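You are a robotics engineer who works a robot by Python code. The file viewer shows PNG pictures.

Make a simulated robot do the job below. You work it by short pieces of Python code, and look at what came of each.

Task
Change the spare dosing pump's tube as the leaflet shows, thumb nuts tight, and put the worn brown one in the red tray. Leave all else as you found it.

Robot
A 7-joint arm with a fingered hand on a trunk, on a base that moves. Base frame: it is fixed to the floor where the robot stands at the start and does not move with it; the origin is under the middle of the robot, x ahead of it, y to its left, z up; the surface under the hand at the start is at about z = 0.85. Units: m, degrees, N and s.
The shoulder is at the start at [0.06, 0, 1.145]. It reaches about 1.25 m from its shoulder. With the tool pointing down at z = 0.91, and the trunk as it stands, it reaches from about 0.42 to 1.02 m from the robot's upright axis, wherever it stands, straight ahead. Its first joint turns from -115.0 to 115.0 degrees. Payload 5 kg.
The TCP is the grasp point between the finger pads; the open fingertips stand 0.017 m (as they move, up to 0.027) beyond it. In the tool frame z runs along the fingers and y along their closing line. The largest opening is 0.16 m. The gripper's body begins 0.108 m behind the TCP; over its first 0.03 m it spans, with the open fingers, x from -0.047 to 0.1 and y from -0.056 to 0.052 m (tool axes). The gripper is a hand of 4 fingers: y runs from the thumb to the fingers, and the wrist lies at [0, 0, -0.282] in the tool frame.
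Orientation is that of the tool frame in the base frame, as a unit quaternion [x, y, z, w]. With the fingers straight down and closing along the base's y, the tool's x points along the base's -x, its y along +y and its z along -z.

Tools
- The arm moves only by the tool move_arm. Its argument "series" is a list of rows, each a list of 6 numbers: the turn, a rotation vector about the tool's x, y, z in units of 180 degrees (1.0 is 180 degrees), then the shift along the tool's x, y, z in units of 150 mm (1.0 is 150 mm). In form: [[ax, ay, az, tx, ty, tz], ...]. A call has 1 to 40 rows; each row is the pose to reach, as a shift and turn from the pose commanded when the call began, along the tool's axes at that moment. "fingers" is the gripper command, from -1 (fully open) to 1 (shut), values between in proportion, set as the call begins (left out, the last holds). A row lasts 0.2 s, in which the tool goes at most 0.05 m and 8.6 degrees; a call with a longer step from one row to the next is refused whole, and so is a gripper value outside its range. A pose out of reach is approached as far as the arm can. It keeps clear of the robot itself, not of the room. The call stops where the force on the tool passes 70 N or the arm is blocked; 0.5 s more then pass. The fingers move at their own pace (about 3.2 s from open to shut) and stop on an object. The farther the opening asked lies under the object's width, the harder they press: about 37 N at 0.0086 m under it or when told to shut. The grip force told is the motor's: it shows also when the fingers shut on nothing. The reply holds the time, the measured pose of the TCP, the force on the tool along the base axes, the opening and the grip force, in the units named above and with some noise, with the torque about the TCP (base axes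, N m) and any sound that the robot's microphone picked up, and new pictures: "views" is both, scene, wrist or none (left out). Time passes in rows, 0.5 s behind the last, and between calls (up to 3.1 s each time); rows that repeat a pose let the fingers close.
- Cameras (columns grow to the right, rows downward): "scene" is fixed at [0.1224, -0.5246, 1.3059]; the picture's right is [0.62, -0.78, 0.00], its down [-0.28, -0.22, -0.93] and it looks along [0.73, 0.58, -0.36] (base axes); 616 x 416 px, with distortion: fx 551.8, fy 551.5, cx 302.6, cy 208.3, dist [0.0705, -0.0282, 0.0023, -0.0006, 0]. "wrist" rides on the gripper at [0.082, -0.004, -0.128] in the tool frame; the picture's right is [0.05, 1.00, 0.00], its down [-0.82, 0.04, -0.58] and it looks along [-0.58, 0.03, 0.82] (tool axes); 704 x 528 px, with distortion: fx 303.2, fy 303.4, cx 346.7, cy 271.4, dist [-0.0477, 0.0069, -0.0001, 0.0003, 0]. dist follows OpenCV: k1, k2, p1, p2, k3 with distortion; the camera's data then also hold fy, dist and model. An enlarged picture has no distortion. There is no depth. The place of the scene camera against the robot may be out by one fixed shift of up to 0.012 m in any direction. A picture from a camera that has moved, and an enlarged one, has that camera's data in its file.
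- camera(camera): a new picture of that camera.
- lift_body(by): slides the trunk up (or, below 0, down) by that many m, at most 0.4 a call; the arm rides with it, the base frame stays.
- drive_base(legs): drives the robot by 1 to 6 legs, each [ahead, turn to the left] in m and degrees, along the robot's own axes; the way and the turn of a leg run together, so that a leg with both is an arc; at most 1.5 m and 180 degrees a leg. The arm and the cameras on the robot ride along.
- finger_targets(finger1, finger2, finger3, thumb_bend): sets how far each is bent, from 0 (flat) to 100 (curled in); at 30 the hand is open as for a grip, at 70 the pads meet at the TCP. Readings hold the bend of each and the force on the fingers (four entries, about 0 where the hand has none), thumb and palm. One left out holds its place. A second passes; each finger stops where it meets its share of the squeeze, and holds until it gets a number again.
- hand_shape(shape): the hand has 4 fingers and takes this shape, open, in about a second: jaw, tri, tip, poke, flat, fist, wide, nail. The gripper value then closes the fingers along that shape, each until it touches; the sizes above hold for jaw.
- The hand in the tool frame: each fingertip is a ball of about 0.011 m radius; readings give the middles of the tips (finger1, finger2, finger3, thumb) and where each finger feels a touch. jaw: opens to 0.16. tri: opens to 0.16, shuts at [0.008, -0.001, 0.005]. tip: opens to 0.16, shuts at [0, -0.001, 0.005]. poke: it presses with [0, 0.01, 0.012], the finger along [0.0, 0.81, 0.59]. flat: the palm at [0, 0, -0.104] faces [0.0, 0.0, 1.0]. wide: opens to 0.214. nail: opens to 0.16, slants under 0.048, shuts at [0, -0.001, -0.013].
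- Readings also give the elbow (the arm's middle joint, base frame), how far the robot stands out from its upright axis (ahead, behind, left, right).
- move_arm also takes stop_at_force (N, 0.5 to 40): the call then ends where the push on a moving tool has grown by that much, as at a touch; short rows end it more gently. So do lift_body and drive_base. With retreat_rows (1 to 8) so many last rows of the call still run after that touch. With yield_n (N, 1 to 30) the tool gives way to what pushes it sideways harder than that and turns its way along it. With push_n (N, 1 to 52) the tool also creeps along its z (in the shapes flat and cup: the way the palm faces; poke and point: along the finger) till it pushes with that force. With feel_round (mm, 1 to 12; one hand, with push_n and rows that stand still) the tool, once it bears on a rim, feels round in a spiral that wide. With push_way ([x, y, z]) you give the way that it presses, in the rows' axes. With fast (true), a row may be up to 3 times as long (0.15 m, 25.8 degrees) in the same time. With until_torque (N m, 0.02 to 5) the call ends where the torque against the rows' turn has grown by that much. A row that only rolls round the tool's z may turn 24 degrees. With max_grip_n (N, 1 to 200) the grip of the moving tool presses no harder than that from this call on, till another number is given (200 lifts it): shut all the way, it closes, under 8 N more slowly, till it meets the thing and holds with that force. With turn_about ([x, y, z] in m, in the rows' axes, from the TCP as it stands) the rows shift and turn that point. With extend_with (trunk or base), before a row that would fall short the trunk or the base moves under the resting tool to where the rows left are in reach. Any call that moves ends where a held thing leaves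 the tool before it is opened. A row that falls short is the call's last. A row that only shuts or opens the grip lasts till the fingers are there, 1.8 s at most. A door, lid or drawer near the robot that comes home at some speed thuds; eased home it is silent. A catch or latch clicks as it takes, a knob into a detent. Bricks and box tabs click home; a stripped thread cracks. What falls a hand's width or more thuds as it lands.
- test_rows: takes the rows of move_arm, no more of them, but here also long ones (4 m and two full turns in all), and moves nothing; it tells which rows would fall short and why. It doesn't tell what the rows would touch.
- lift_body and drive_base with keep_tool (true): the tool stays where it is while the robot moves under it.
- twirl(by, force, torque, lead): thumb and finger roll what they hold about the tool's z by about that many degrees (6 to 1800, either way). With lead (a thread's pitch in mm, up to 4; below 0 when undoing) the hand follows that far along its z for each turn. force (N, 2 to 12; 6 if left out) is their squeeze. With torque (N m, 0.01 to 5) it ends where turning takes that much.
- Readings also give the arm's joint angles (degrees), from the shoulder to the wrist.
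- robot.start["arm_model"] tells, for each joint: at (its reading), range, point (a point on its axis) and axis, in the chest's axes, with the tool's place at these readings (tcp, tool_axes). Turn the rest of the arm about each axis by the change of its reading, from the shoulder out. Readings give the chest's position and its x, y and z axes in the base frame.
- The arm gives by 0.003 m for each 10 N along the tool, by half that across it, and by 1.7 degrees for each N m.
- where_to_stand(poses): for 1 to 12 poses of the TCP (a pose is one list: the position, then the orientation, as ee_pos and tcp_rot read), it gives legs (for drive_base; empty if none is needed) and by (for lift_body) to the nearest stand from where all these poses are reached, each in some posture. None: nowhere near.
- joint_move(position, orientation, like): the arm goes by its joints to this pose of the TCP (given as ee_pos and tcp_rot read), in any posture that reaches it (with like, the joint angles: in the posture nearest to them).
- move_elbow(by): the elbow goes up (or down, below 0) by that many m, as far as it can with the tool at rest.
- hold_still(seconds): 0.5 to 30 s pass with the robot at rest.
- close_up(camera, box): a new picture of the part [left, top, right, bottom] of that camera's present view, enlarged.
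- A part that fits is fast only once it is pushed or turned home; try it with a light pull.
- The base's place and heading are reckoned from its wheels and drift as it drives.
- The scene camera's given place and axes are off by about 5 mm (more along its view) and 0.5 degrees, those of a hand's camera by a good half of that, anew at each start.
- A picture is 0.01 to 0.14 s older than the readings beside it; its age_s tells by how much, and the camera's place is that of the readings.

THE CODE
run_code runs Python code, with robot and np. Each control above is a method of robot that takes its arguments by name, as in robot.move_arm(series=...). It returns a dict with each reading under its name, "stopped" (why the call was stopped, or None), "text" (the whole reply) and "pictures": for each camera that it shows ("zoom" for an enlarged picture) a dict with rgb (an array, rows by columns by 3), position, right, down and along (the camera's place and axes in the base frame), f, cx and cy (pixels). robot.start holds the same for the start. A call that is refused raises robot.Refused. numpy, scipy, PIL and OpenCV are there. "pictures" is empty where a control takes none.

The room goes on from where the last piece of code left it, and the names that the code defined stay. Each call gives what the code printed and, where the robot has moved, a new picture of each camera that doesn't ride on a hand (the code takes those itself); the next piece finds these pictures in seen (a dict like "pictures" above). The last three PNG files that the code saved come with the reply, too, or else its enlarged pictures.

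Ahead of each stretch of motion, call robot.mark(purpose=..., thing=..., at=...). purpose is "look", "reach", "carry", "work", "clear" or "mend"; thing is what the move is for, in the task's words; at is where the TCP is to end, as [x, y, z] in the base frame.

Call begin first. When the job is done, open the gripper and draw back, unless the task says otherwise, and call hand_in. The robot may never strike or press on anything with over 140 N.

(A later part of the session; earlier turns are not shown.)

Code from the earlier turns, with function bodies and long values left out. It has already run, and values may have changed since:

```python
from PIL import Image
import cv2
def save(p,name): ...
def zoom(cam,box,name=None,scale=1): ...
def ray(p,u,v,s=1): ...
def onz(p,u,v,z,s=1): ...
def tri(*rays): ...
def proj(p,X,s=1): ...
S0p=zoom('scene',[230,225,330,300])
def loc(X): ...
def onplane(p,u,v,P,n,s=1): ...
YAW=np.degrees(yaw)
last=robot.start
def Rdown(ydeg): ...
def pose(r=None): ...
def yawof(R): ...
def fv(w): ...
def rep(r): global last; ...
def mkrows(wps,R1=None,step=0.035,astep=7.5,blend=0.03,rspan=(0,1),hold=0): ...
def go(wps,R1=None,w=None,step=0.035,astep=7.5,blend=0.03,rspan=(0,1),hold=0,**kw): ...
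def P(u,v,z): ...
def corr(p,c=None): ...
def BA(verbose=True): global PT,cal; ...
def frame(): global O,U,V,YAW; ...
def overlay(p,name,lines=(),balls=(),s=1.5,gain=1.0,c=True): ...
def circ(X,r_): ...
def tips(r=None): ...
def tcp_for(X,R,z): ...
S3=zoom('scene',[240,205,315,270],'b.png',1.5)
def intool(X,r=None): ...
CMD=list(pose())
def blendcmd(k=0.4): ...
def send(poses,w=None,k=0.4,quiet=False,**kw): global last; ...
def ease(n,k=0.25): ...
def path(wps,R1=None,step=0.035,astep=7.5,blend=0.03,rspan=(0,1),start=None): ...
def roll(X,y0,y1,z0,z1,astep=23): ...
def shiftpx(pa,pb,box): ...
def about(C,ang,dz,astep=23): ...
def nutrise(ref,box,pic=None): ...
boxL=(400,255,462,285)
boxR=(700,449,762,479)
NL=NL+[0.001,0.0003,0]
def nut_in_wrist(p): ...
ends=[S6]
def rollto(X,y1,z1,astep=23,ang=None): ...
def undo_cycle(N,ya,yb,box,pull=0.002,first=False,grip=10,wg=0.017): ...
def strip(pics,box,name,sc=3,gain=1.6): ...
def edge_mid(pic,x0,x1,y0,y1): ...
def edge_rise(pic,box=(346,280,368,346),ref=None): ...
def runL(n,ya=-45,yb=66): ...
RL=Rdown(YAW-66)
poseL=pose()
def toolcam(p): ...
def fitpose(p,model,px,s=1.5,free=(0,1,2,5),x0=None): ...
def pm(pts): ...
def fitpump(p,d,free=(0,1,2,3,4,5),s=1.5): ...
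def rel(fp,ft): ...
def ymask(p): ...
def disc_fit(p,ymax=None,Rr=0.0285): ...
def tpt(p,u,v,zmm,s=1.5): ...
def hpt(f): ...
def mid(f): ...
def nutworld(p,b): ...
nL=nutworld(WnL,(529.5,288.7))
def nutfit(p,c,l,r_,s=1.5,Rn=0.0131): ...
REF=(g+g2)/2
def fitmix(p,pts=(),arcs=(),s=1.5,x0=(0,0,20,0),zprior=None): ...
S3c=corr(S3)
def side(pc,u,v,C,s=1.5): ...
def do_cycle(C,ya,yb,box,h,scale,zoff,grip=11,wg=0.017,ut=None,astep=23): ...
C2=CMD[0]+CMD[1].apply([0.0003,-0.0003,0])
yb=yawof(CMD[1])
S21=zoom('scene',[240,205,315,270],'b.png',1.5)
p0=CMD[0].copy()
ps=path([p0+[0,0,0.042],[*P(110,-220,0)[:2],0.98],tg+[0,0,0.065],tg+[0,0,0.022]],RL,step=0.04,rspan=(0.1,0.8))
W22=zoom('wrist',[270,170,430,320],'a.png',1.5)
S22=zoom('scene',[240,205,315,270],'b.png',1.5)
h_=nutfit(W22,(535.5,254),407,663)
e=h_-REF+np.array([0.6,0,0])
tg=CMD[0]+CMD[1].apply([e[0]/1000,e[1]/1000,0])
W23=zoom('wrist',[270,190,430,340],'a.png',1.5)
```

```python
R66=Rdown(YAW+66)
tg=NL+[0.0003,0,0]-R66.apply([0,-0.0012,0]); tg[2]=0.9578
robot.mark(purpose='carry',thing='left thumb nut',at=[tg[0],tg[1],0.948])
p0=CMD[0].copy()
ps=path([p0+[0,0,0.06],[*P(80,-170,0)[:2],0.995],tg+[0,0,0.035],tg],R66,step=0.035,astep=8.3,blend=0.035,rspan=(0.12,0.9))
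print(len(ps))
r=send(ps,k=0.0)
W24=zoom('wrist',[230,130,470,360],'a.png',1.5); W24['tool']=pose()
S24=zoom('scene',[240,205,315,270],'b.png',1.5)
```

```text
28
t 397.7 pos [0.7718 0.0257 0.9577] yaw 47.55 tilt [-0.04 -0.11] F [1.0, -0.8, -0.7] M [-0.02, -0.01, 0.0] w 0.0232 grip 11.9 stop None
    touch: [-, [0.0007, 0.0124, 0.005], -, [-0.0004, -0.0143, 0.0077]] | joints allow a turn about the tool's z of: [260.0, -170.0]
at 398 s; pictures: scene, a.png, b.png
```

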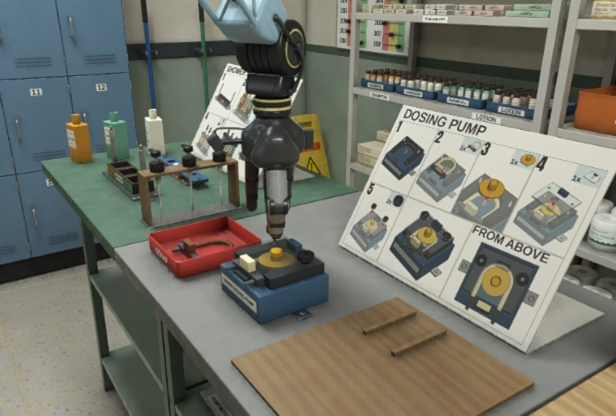

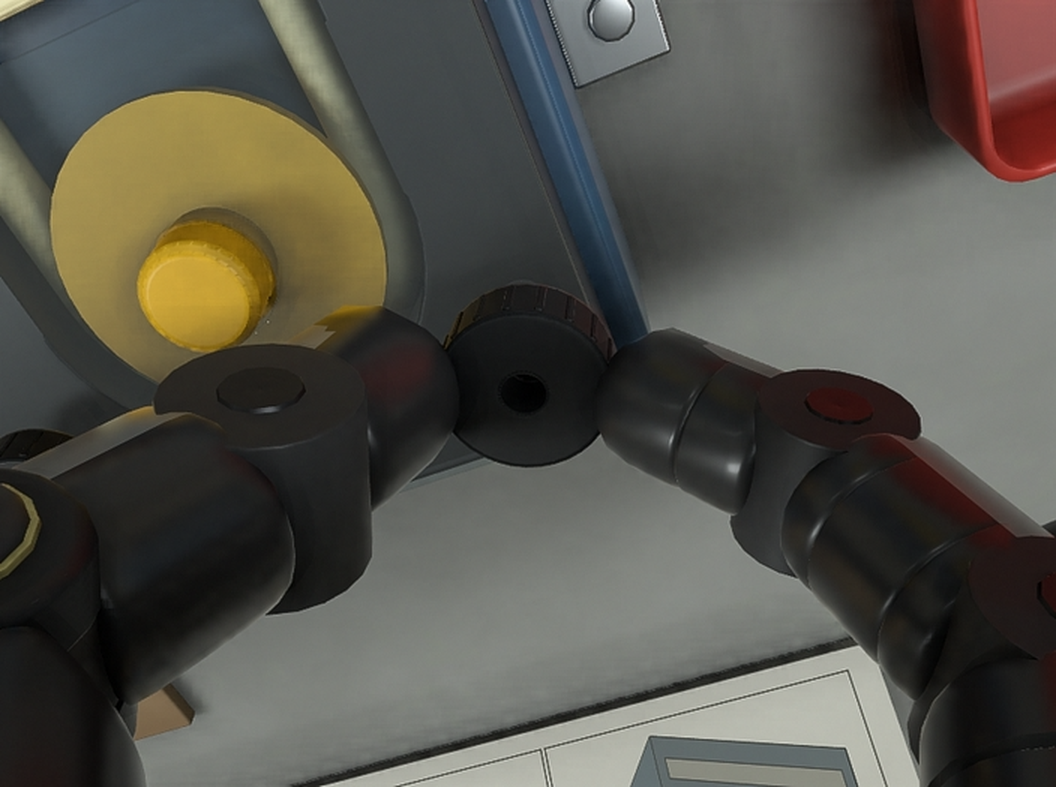

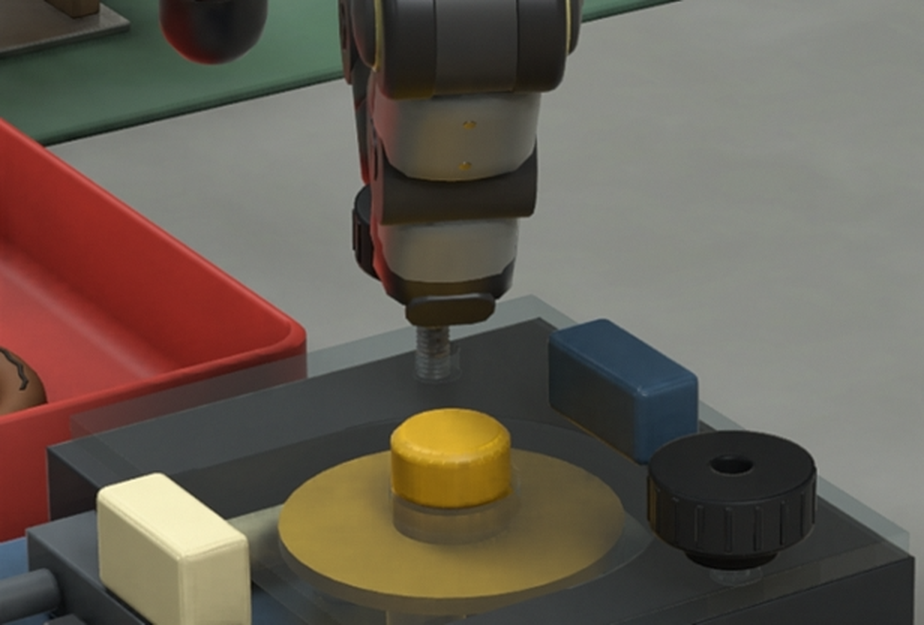

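```python
f,x,rs=fitmix(W24,pts=[((44.9,0,13.1),(194,301)),((44.9,75.8,-60.3),(611,19)),((196,-118,-62.6),(194,712))],
  arcs=[((44.9,0,-2.5,28.3),[(51,220),(80,135),(140,97),(200,91),(280,110),(350,170),(386,260),(75,305),(130,365)]),((44.6,0,0,35.4),[(425,260),(412,205)])],x0=(70,-60,36,-24))
print(x,rs); st=f((69,46.4,13)); nt=tpt(W24,522.5,393,4.0); print('stud',st,'nut',nt,'nut-stud',nt-st)
print('edge now',side(corr(S24),351.5,228,PT['nutL']),'edge seated',side(S3c,353.5,300,PT['nutL']))
strip([S3,ends[-2],S24],(335,170,430,400),'c.png')
```

```text
[ 45.24 -72.41  37.46 -24.18] [ 1.6 -1.   0.9 -1.1 -1.2  3.5 -0.2  0.6  0.1 -0.6  1.2  0.7  0.9  0.7
  1.4  0.9  0.6]
stud [ 1.3044 -1.8174 24.465 ] nut [ 1.3532 -1.8074  4.    ] nut-stud [  0.0487   0.01   -20.465 ]
edge now (-13.30648264714757, array([ 0.6715, -0.741 ])) edge seated (-13.289896183107299, array([ 0.6715, -0.741 ]))
at 398 s; pictures: c.png
```

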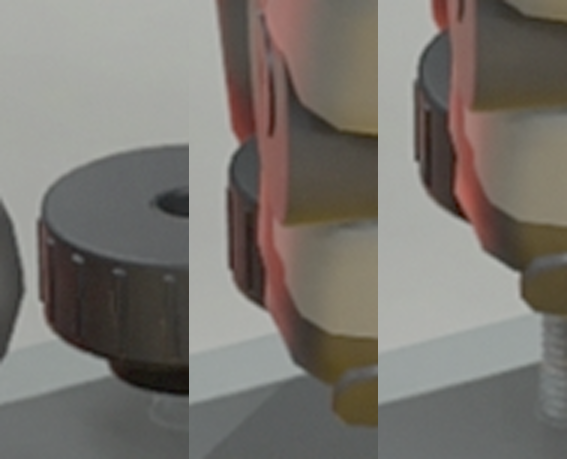

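```python
tg=CMD[0].copy(); z0=pose()[0][2]; tg[2]-=0.0130; cxy=CMD[0].copy()
r=send(path([tg],R66,step=0.002),stop_at_force=3,k=0.0)
print('sank',z0-pose()[0][2])
W25=zoom('wrist',[270,190,430,340],'a.png',1.5); W25['tool']=pose(); print(nut_in_wrist(W25))
S25=zoom('scene',[240,205,315,270],'b.png',1.5); print(edge_rise(S25))
strip([S3,ends[-2],S25],(335,170,430,400),'c.png')
```

```text
t 399.6 pos [0.771  0.0267 0.9507] yaw 47.55 tilt [-0.04 -0.11] F [-0.3, -0.6, -0.8] M [-0.04, 0.04, 0.01] w 0.0224 grip 12.4 stop stopped in row 7: the force on the tool changed by as much as was asked; the commanded pose now lies on the row's line, as far along as the tool got
    touch: [-, [0.0003, 0.0115, 0.0085], -, [-0.0001, -0.014, 0.0081]] | joints allow a turn about the tool's z of: [260.0, -170.0] | stopped in row 7: the force on the tool changed by as much as was asked; the commanded pose now lies on the row's line, as far along as the tool got
sank 0.007000000000000006
(np.float64(525.0), np.float64(277.5), np.float64(72.0))
(3.9252336448598135, -0.5, 0.98)
at 400 s; pictures: scene, a.png, b.png, c.png
```

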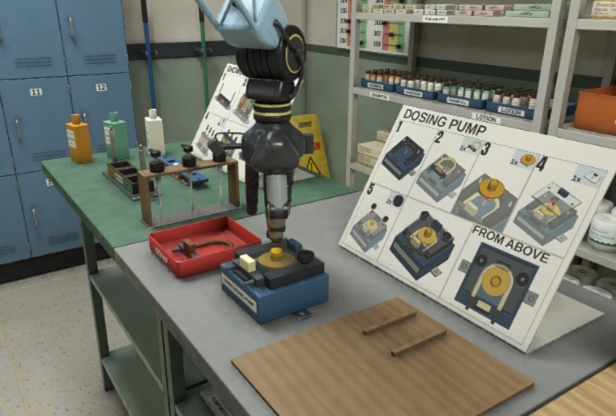

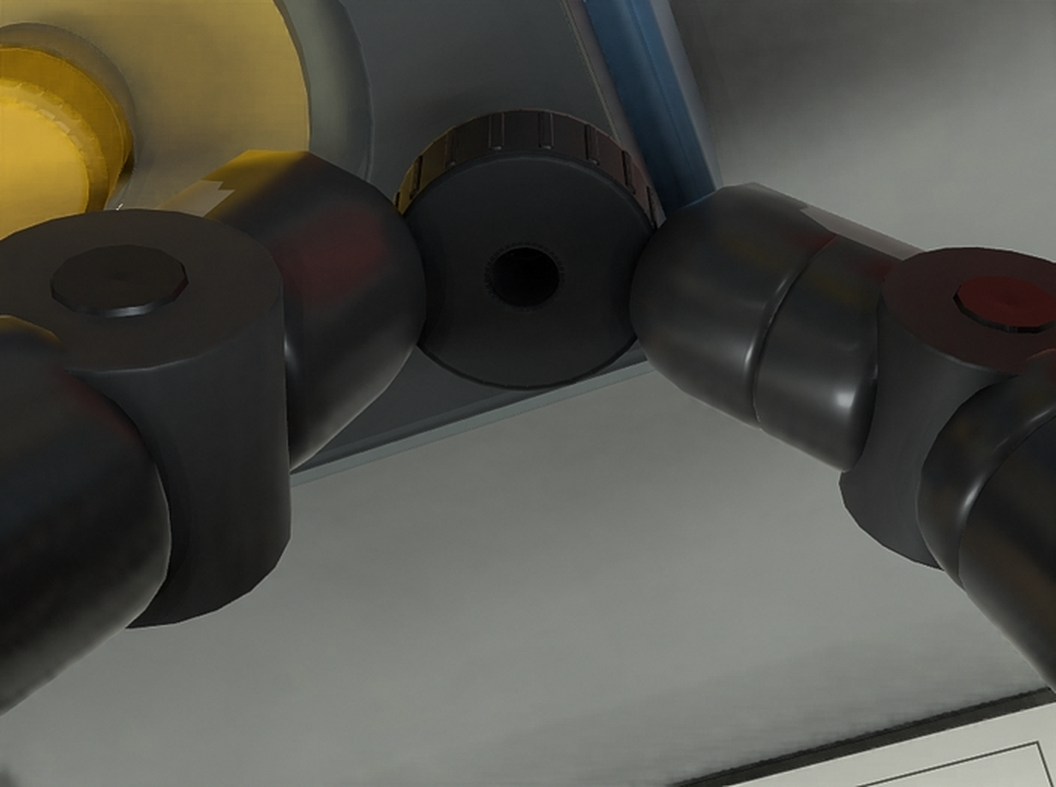

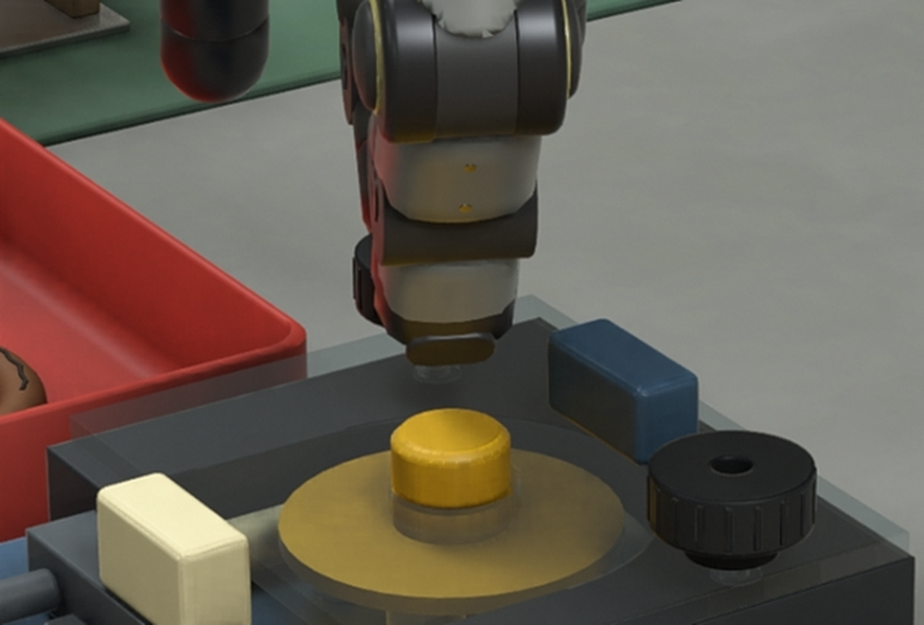

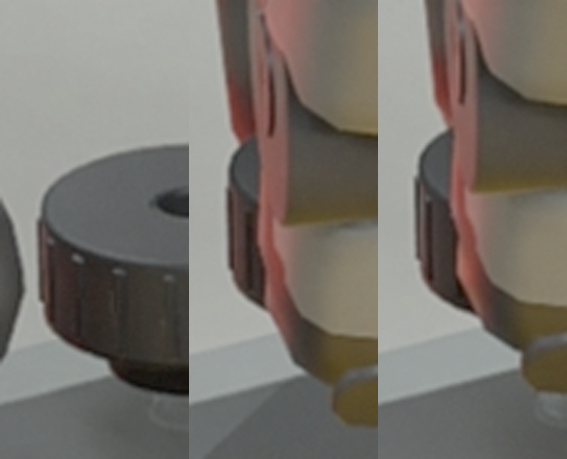

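```python
robot.mark(purpose='work',thing='left thumb nut',at=list(CMD[0]-[0,0,0.007]))
Cl=CMD[0]+CMD[1].apply([0.0002,-0.0009,0])
ps=about(Cl,-111,0,astep=16)
ps=[(p-[0,0,0.0025*min(1,(i+1)/3)],R) for i,(p,R) in enumerate(ps)]
r=send(ps,k=0.0,until_torque=0.15)
S26=zoom('scene',[240,205,315,270],'b.png',1.5); print(nutrise(S3,boxL,S26))
W26=zoom('wrist',[270,190,430,340],'a.png',1.5); W26['tool']=pose(); print(nut_in_wrist(W26),nutfit(W26,nut_in_wrist(W26)[:2],0,270))
```

```text
t 401.8 pos [0.7718 0.0255 0.9503] yaw -64.12 tilt [0. 0.] F [-1.3, -1.4, 3.2] M [0.01, 0.03, 0.02] w 0.022 grip 12.0 stop None
    touch: [-, [0.0001, 0.0133, 0.0081], -, [0.0001, -0.0138, 0.0083]] | joints allow a turn about the tool's z of: [150.0, -280.0]
(3.6448598130841123, -0.5, 0.96)
(np.float64(525.75), np.float64(281.25), np.float64(73.5)) [-1.44 -3.98  7.12]
at 402 s; pictures: scene, b.png, a.png
```

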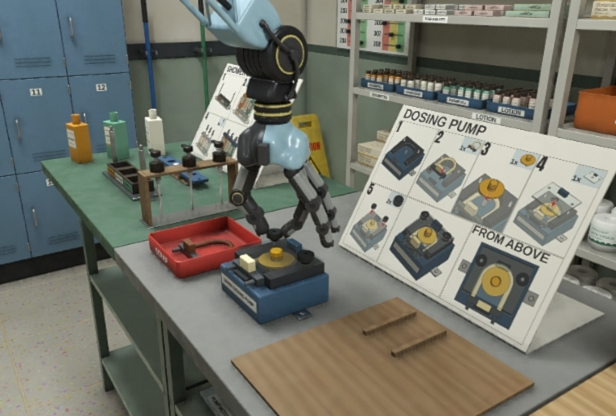

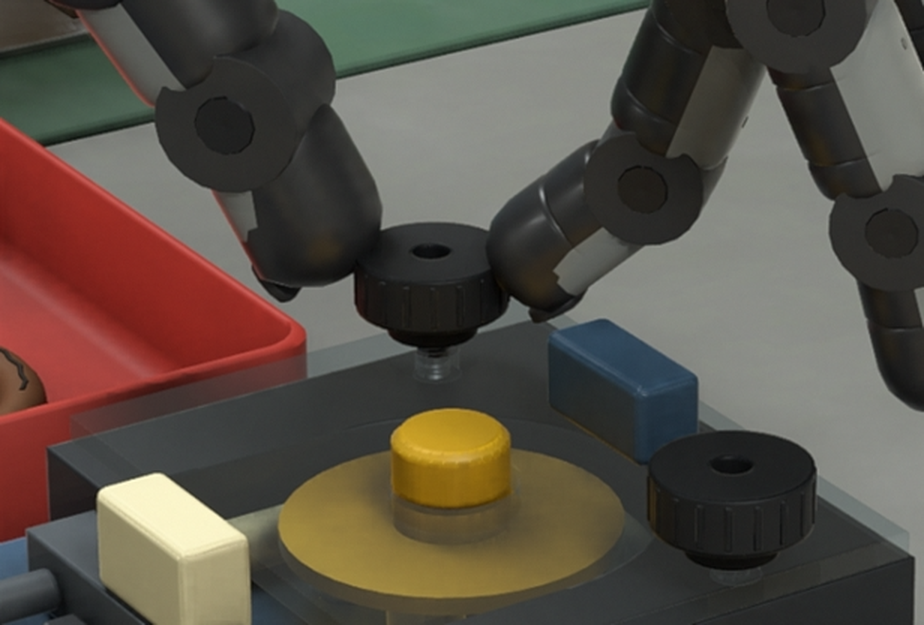

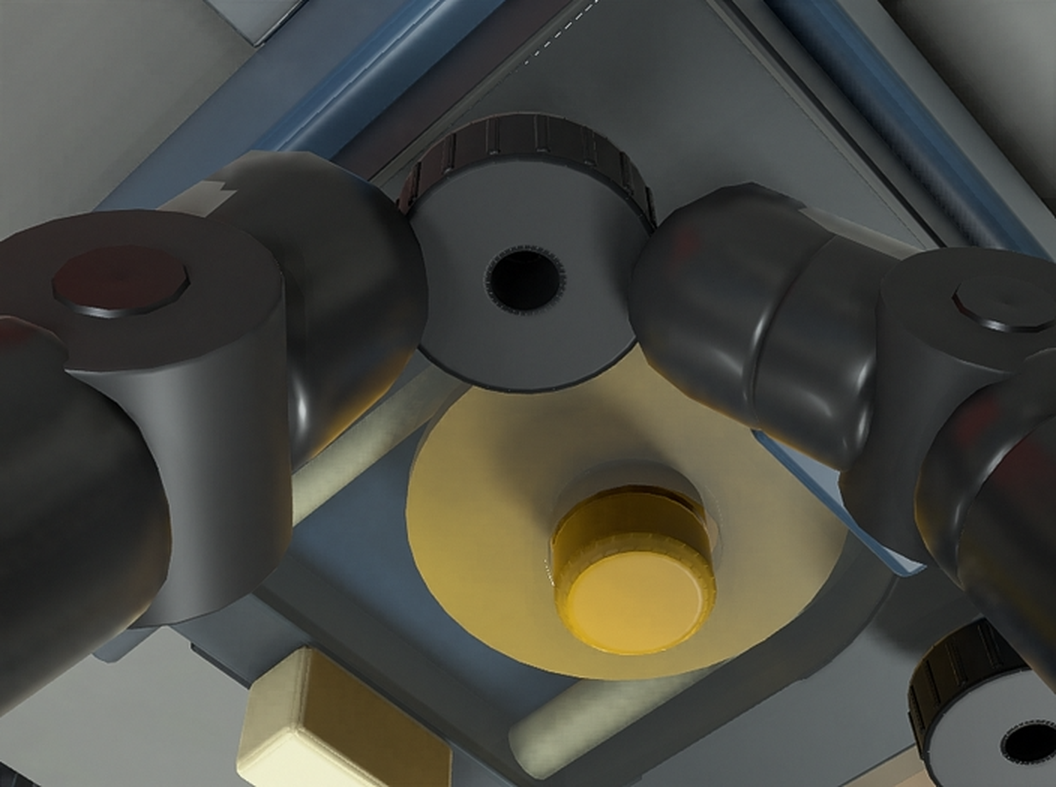

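```python
h=3.64; zoffL=0.9421
for i in range(6):
    h2,pic=do_cycle(Cl,YAW+66,YAW-45,boxL,h,1.0,zoffL)
    if h-h2<0.15 or last['stopped'] or np.linalg.norm(last['contact_force'])>9: h=h2; print('check'); break
    h=h2
Image.fromarray(pic['rgb']).resize((924,625)).save('b.png')
```

```text
t 407.0 rise 3.36 dx -0.5 q 0.98 bore [513. 286.] pos [0.7715 0.0251 0.9466] yaw -46.0 F [-1.2, -1.2, 3.3] Mz 0.07 w 0.0231 touch [[-0.0013, 0.0131, 0.0061], [0.0013, -0.0143, 0.0052]] None []
t 412.2 rise 2.99 dx -0.5 q 0.98 bore [517. 298.] pos [0.7715 0.026  0.9461] yaw -45.6 F [0.3, -0.5, 0.8] Mz 0.01 w 0.023 touch [[0.0004, 0.0134, 0.0066], [-0.0011, -0.0133, 0.0046]] None []
t 417.4 rise 2.71 dx -0.5 q 0.98 bore [518. 304.] pos [0.7709 0.0263 0.944 ] yaw -45.6 F [0.3, 0.5, 1.6] Mz 0.03 w 0.0236 touch [[-0.0003, 0.0132, 0.0067], [0.0002, -0.0124, 0.0049]] None []
t 422.4 rise 2.43 dx -0.5 q 0.98 bore [515. 298.] pos [0.7714 0.0255 0.9462] yaw -45.6 F [1.3, 1.5, -0.6] Mz 0.06 w 0.0231 touch [[-0.0018, 0.0125, 0.0064], [0.0013, -0.0138, 0.0049]] None []
t 427.7 rise 2.15 dx -0.5 q 0.98 bore [515. 298.] pos [0.772  0.0255 0.9442] yaw -45.5 F [-0.5, 0.0, 0.4] Mz 0.04 w 0.0236 touch [[0.001, 0.0139, 0.0059], [-0.0004, -0.0133, 0.004]] None []
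t 432.9 rise 1.87 dx 0.0 q 0.97 bore [512. 301.] pos [0.7718 0.0252 0.9438] yaw -45.8 F [0.8, -0.1, -0.1] Mz 0.05 w 0.0224 touch [[0.0005, 0.0115, 0.006], [0.0013, -0.0141, 0.0052]] None []
at 433 s; pictures: scene, b.png
```

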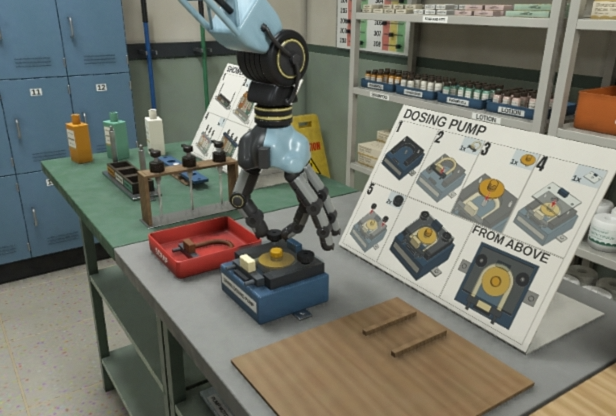

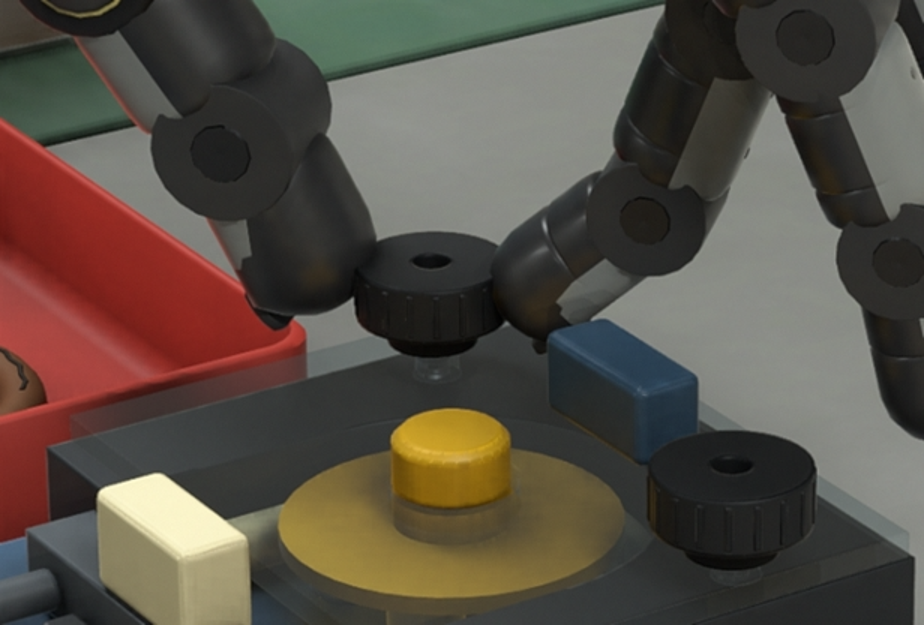

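```python
Cl=Cl-0.0005*np.array([np.cos(np.radians(48)),np.sin(np.radians(48)),0])
for i in range(9):
    near=h<0.45
    h2,pic=do_cycle(Cl,YAW+65,YAW-43,boxL,h,1.0,zoffL,ut=0.12 if near else None,astep=14 if near else 23,grip=14 if near else 11)
    if h-h2<0.15 or last['stopped'] or last['moment'][2]>0.12 or np.linalg.norm(last['contact_force'])>9: h=h2; print('check'); break
    h=h2
Image.fromarray(pic['rgb']).resize((924,625)).save('b.png')
W27=zoom('wrist',[270,190,430,340],'a.png',1.5)
```

```text
t 438.1 rise 1.50 dx -0.5 q 0.98 bore [528. 297.] pos [0.7696 0.0262 0.944 ] yaw -43.6 F [2.9, 0.7, 0.9] Mz 0.01 w 0.0223 touch [[0.0002, 0.0126, 0.006], [0.0, -0.0137, 0.0052]] None []
t 444.0 rise 1.21 dx 0.0 q 0.98 bore [523. 297.] pos [0.7716 0.0249 0.9447] yaw -43.7 F [1.2, 2.8, 0.5] Mz 0.03 w 0.0228 touch [[0.0008, 0.012, 0.0062], [-0.0006, -0.0146, 0.0048]] None []
t 449.2 rise 0.93 dx -0.5 q 0.98 bore [522. 302.] pos [0.7711 0.026  0.944 ] yaw -43.8 F [0.2, 3.6, 1.4] Mz 0.02 w 0.0216 touch [[-0.0006, 0.0125, 0.006], [0.0015, -0.0146, 0.005]] None []
t 454.5 rise 0.65 dx 0.0 q 0.98 bore [531. 292.] pos [0.7706 0.0256 0.944 ] yaw -43.6 F [1.4, 2.5, 0.4] Mz 0.03 w 0.0224 touch [[0.0007, 0.0121, 0.006], [-0.0011, -0.0141, 0.0052]] None []
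t 459.7 rise 0.37 dx 0.0 q 0.98 bore [526. 295.] pos [0.771  0.0264 0.9433] yaw -43.6 F [1.0, 3.5, 0.6] Mz 0.0 w 0.0221 touch [[-0.0007, 0.013, 0.0056], [0.0009, -0.0125, 0.0048]] None []
t 465.6 rise 0.09 dx 0.0 q 0.98 bore [526. 292.] pos [0.771  0.0256 0.9424] yaw -43.5 F [0.5, 1.6, 1.0] Mz 0.04 w 0.0234 touch [[0.001, 0.0135, 0.006], [-0.0016, -0.0136, 0.0051]] None []
t 471.9 rise -0.19 dx 0.0 q 0.98 bore [526. 288.] pos [0.7705 0.0254 0.9433] yaw -42.3 F [-1.2, 1.4, 1.1] Mz 0.17 w 0.0227 touch [[-0.0006, 0.0131, 0.0062], [0.0022, -0.0138, 0.0048]] stopped in row 11: the torque grew by the amount asked; the commanded pose is now the measured one []
check
at 472 s; pictures: scene, b.png, a.png
```

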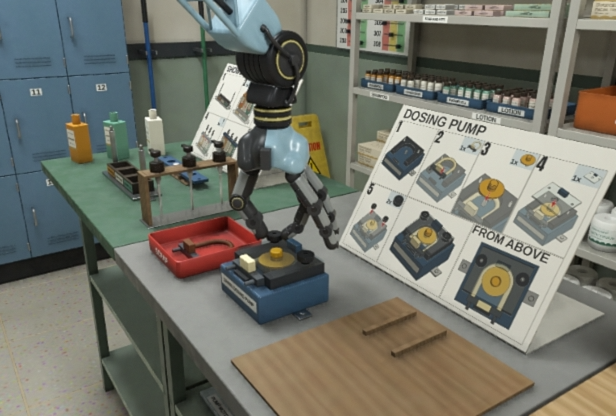

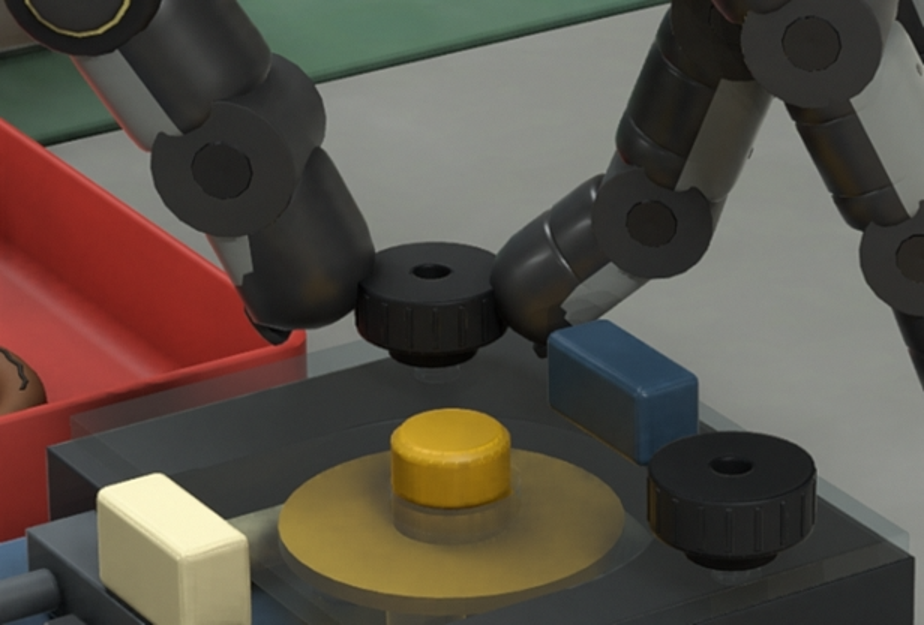

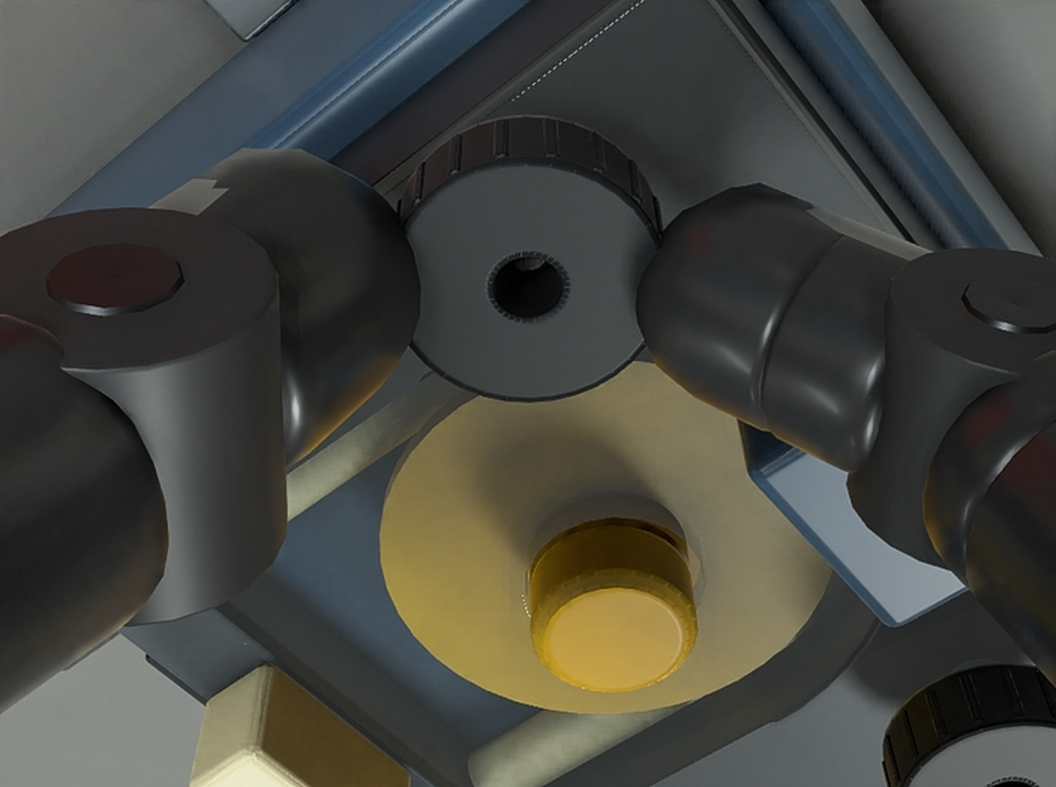

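```python
C3=CMD[0]+CMD[1].apply([0.0008,-0.0008,0])
send([tuple(CMD)]+rollto(C3,YAW+15,CMD[0][2]),w=0.032,k=0.0,quiet=True)
Sa=zoom('scene',[240,205,315,270]); Wa=zoom('wrist',[270,190,430,340],'c.png',1.5); print(nut_in_wrist(Wa))
yb=yawof(pose()[1])
r=send([tuple(CMD)]+about(C3,-54,0,astep=3.0),w=0.014,max_grip_n=22,k=0.0,until_torque=0.24)
print('turned',yawof(pose()[1])-yb)
W28=zoom('wrist',[270,190,430,340],'a.png',1.5)
S28=zoom('scene',[240,205,315,270],'b.png',1.5); print(nutrise(S3,boxL,S28))
```

```text
(np.float64(512.25), np.float64(294.75), np.float64(76.5))
t 479.0 pos [0.772  0.026  0.9431] yaw -31.85 tilt [-0.1  -0.06] F [-1.9, 0.4, -0.1] M [0.03, 0.02, 0.24] w 0.022 grip 22.1 stop stopped in row 14: the torque grew by the amount asked; the commanded pose is now the measured one
    touch: [-, [-0.0003, 0.0129, 0.0059], -, [-0.0003, -0.0142, 0.0051]] | joints allow a turn about the tool's z of: [180.0, -250.0] | stopped in row 14: the torque grew by the amount asked; the commanded pose is now the measured one
turned -28.522749074234262
(-0.1869158878504673, 0.0, 0.99)
at 479 s; pictures: scene, c.png, a.png, b.png
```

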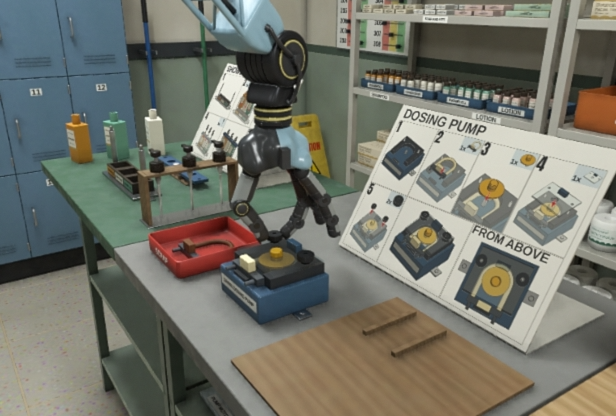

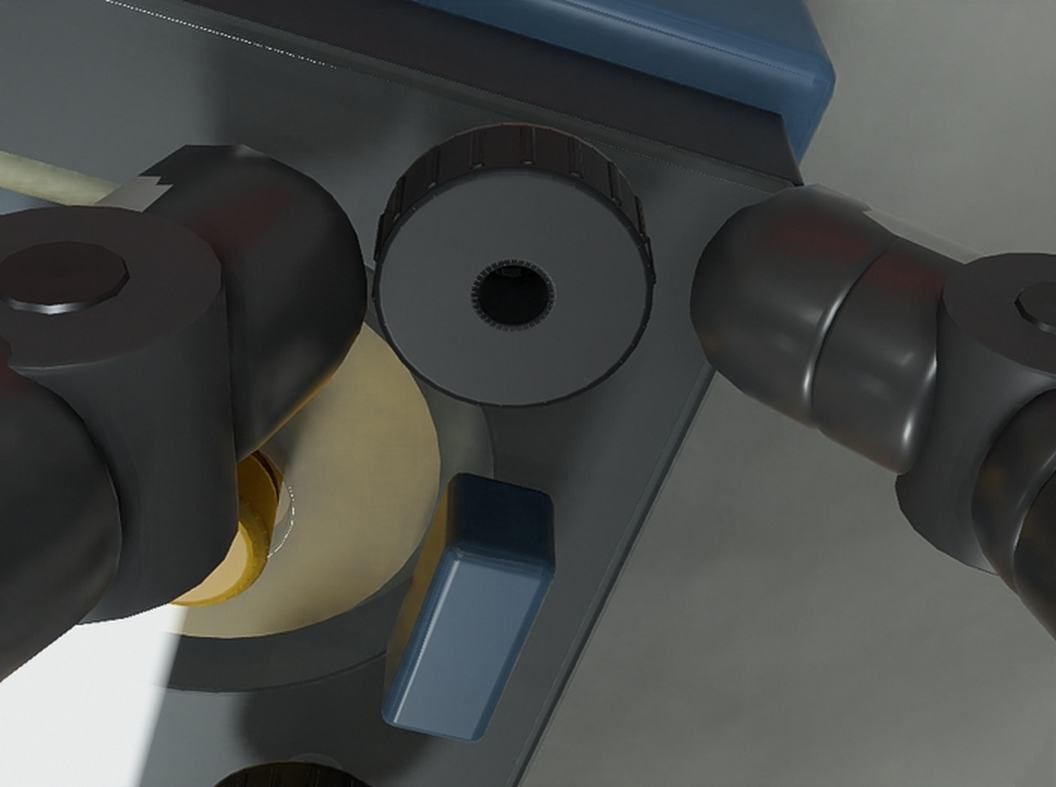

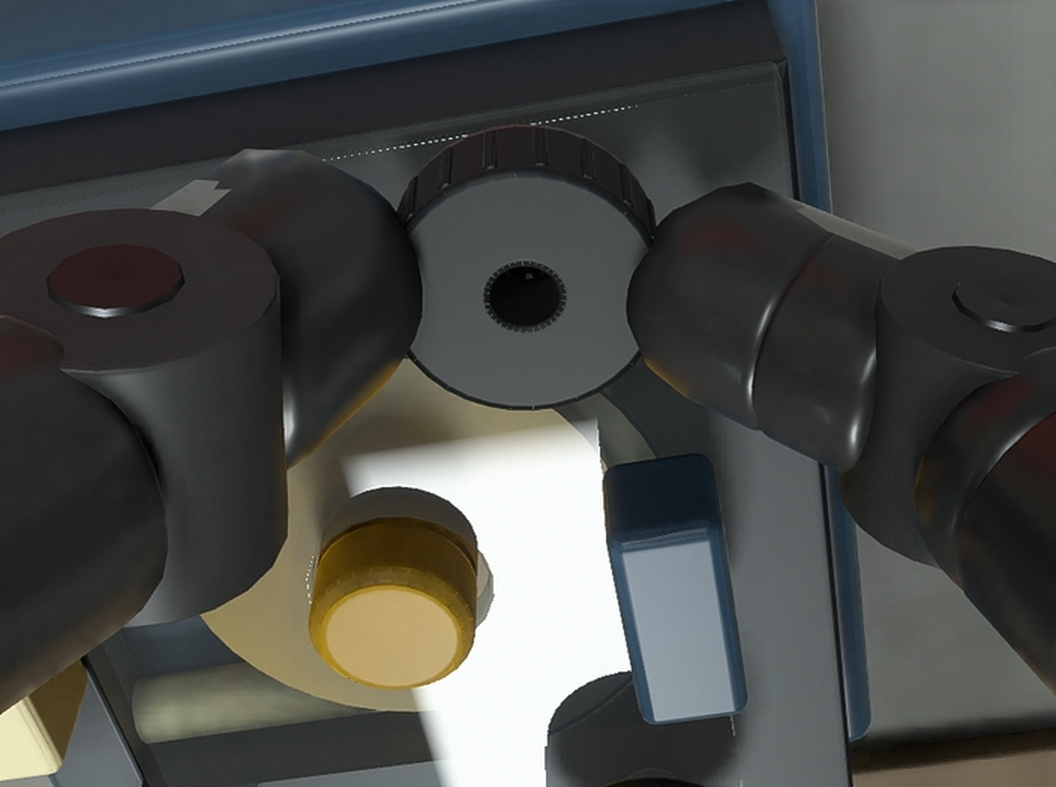

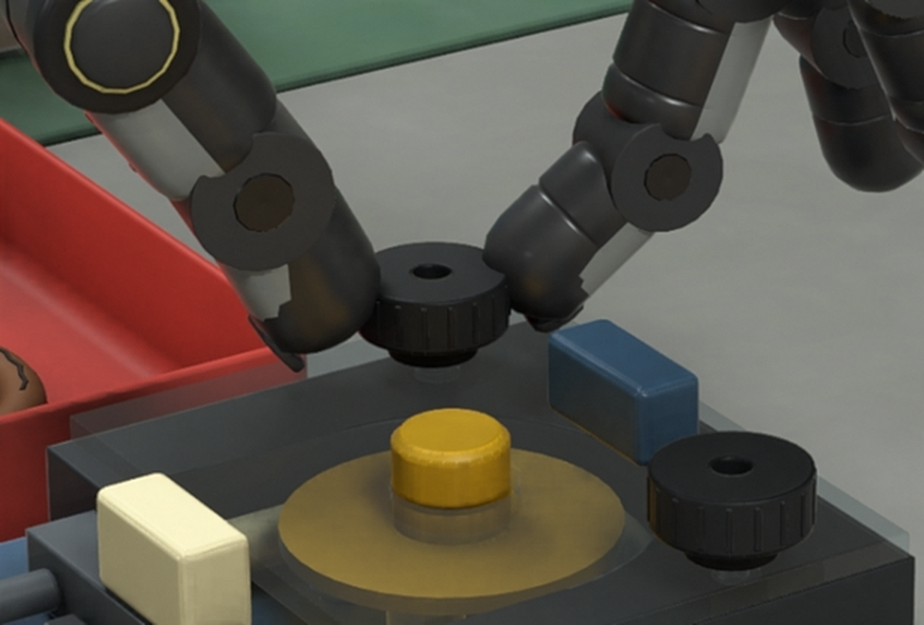

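```python
C4=CMD[0]+CMD[1].apply([0.0,-0.0008,0]); yb=yawof(pose()[1])
ps=about(C4,-14,0,astep=1.8)
r=send(ps,k=0.0,until_torque=0.1)
print('turned',yawof(pose()[1])-yb)
W29=zoom('wrist',[270,190,430,340],'a.png',1.5)
S29=zoom('scene',[240,205,315,270]); print(nutrise(S3,boxL,S29))
strip([S3,Sa,S28,S29],(345,230,520,380),'c.png',sc=2.5,gain=2.0)
```

```text
t 481.5 pos [0.7721 0.0262 0.9433] yaw -39.18 tilt [-0.15  0.05] F [1.3, -0.5, 1.0] M [0.03, 0.04, 0.21] w 0.022 grip 22.1 stop stopped in row 7: the torque grew by the amount asked; the commanded pose is now the measured one
    touch: [-, [-0.0012, 0.0132, 0.0057], -, [0.0012, -0.0142, 0.0048]] | joints allow a turn about the tool's z of: [170.0, -260.0] | stopped in row 7: the torque grew by the amount asked; the commanded pose is now the measured one
turned -7.330549371040725
(-0.1869158878504673, 0.0, 0.99)
at 481 s; pictures: scene, a.png, c.png
```

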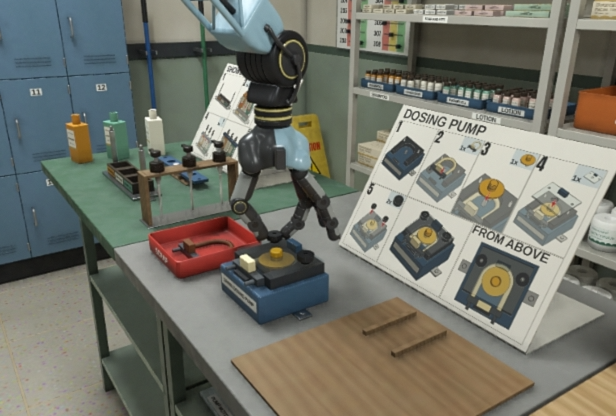

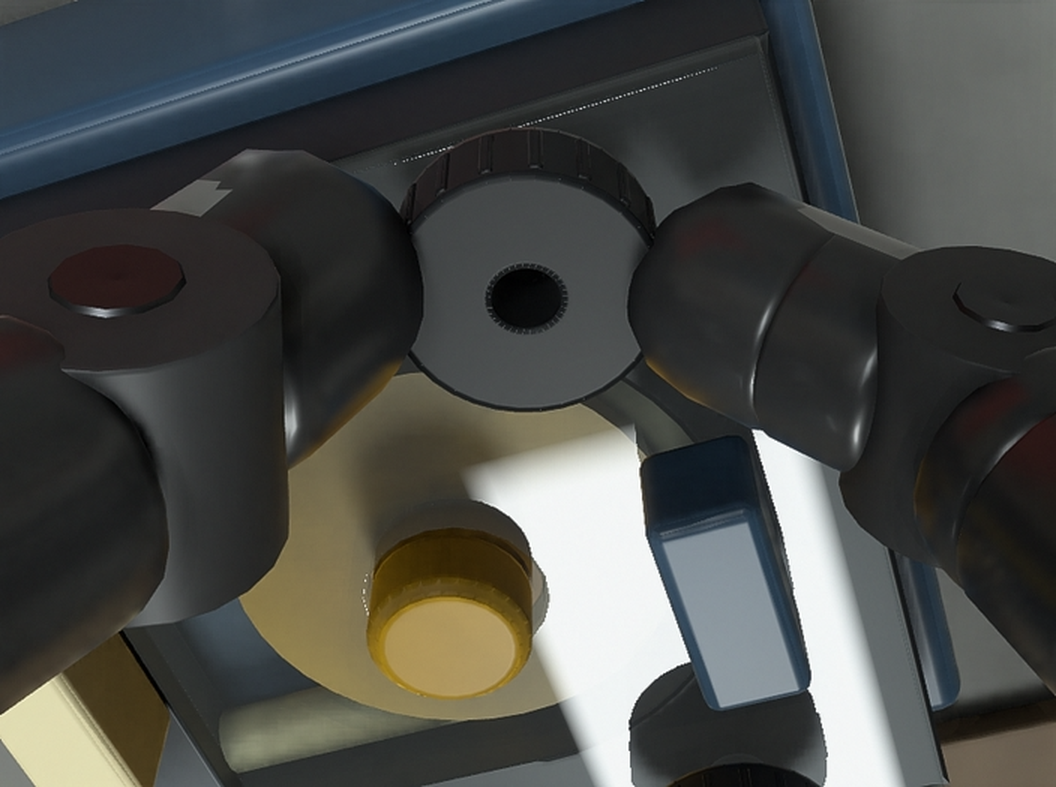

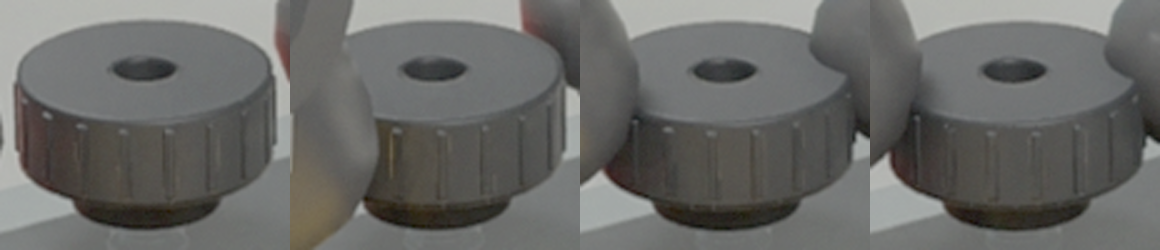

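```python
end=np.array([0.64,0.10,1.07])
robot.mark(purpose='clear',thing='left thumb nut',at=list(end))
r=send([tuple(CMD)],w=0.034,k=0.0)
p0=CMD[0].copy()
r=send(path([p0+[0,0,0.085],end],Rdown(YAW+10),step=0.025,blend=0.05,rspan=(0.3,1)),fingers=-1.0,max_grip_n=200)
Sf=zoom('scene',[215,215,335,325],'a.png',1.6)
Wf=robot.camera(camera='wrist')['pictures']['wrist']; save(Wf,'b.png')
Sg=zoom('scene',[135,195,345,330],'c.png',1.6)
Sh=zoom('scene',[240,205,315,270]); print(nutrise(S3,boxL,Sh),nutrise(S3,boxR,Sh))
```

```text
t 483.0 pos [0.7721 0.0263 0.9431] yaw -39.59 tilt [-0.26  0.01] F [-0.4, 0.7, 0.7] M [-0.02, -0.02, 0.01] w 0.035 grip 0.0 stop None
    mean force: [-0.22, 0.23, 0.3] | joints allow a turn about the tool's z of: [170.0, -260.0]
t 486.0 pos [0.641  0.1005 1.0701] yaw -8.35 tilt [ 0.07 -0.09] F [-0.3, 0.0, -0.6] M [-0.02, -0.01, 0.02] w 0.16 grip 0.0 stop None
    joints allow a turn about the tool's z of: [210.0, -250.0]
(-0.0, 0.0, 0.98) (-0.09345794392523366, 0.0, 0.95)
at 486 s; pictures: scene, a.png, b.png, c.png
```

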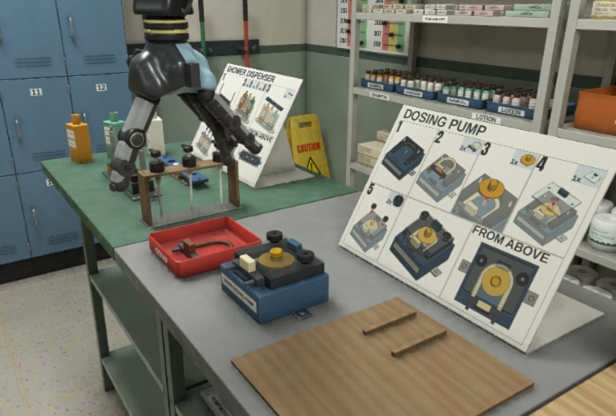

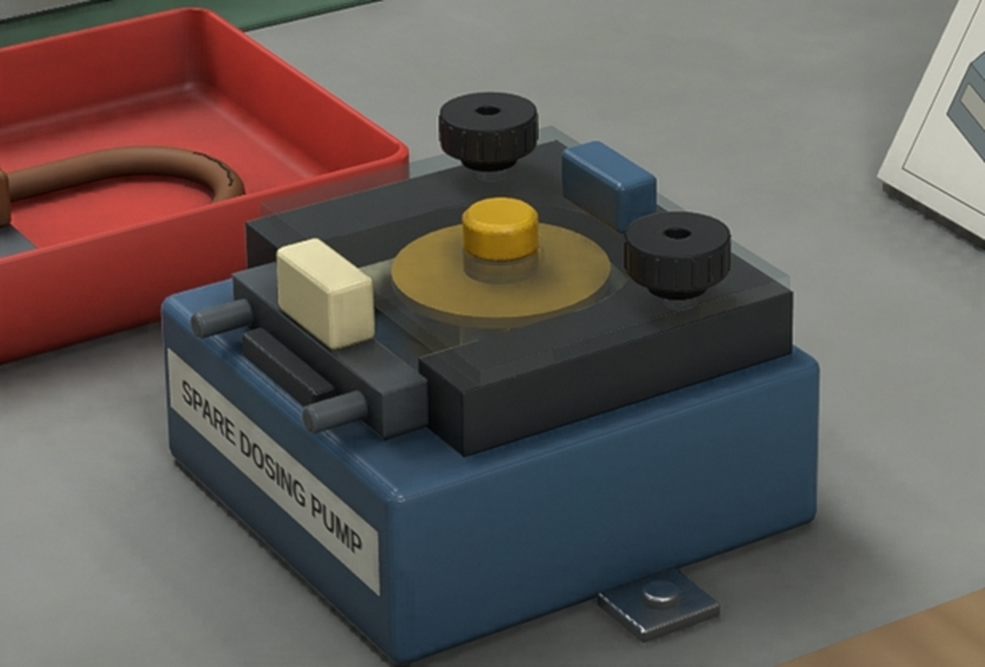

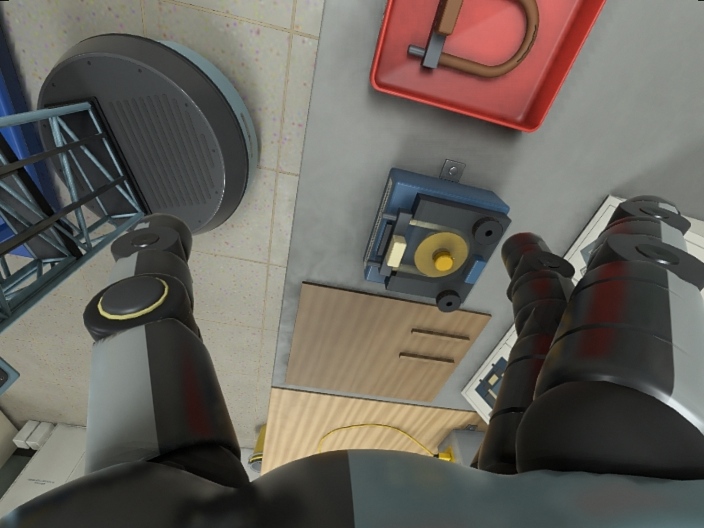

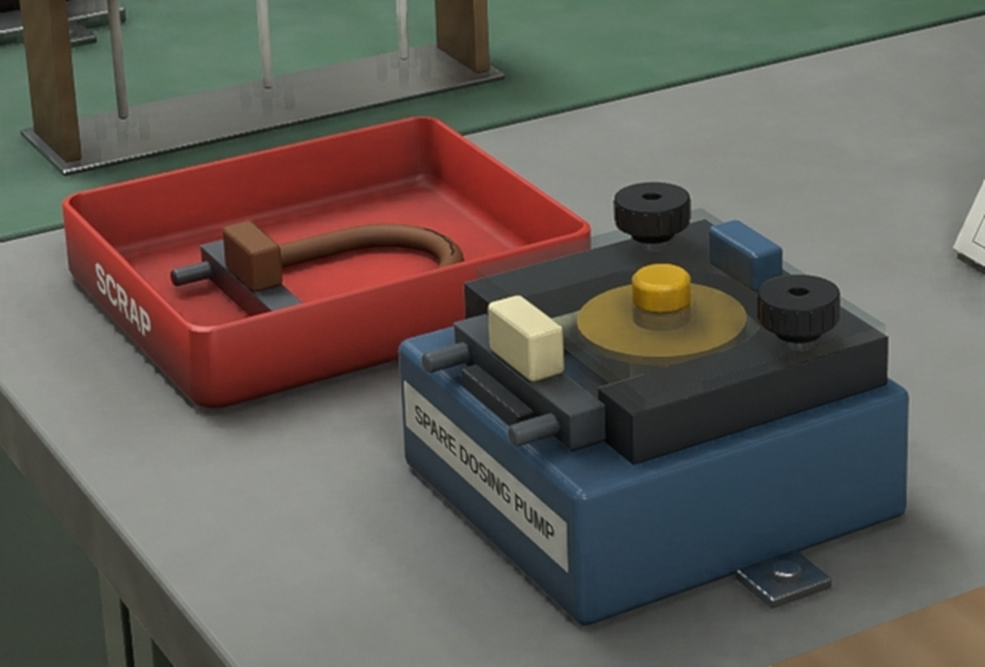

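```python
now=[zoom('scene',[230,225,330,300]) for _ in range(3)]
def gray(p): return cv2.cvtColor(p['rgb'],cv2.COLOR_RGB2GRAY).astype(float)
def edge_y(g,x0,x1,y0,y1):
    out=[]
    for x in range(x0,x1):
        c=g[y0:y1,x-1:x+2].mean(1); d=-np.gradient(c); k=np.argmax(d); lo,hi=max(k-3,0),k+4
        w_=np.clip(d[lo:hi],0,None); out.append(y0+(w_*np.arange(lo,lo+len(w_))).sum()/w_.sum())
    return np.mean(out)
for nm,bx in (('left nut top',(255,298,22,38)),('right nut top',(445,475,130,148)),('housing edge ref',(520,545,185,212))):
    a=edge_y(gray(S0p),*bx); b=[edge_y(gray(p),*bx) for p in now]; print(nm,'mm lower than at start',np.round((np.array(b)-a)/3.4,3))
Image.fromarray(np.vstack([S0p['rgb'][10:240,190:560],now[0]['rgb'][10:240,190:560]])).resize((740,920),Image.LANCZOS).save('a.png')
s0=robot.start['pictures']['scene']['rgb'].astype(float); s1=robot.camera(camera='scene')['pictures']['scene']['rgb'].astype(float)
Image.fromarray(np.clip(np.abs(s0-s1)*3,0,255).astype(np.uint8)).resize((924,624)).save('b.png')
```

```text
left nut top mm lower than at start [0.036 0.036 0.036]
right nut top mm lower than at start [0.034 0.034 0.035]
housing edge ref mm lower than at start [-0.022 -0.018 -0.02 ]
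at 486 s; pictures: a.png, b.png
```

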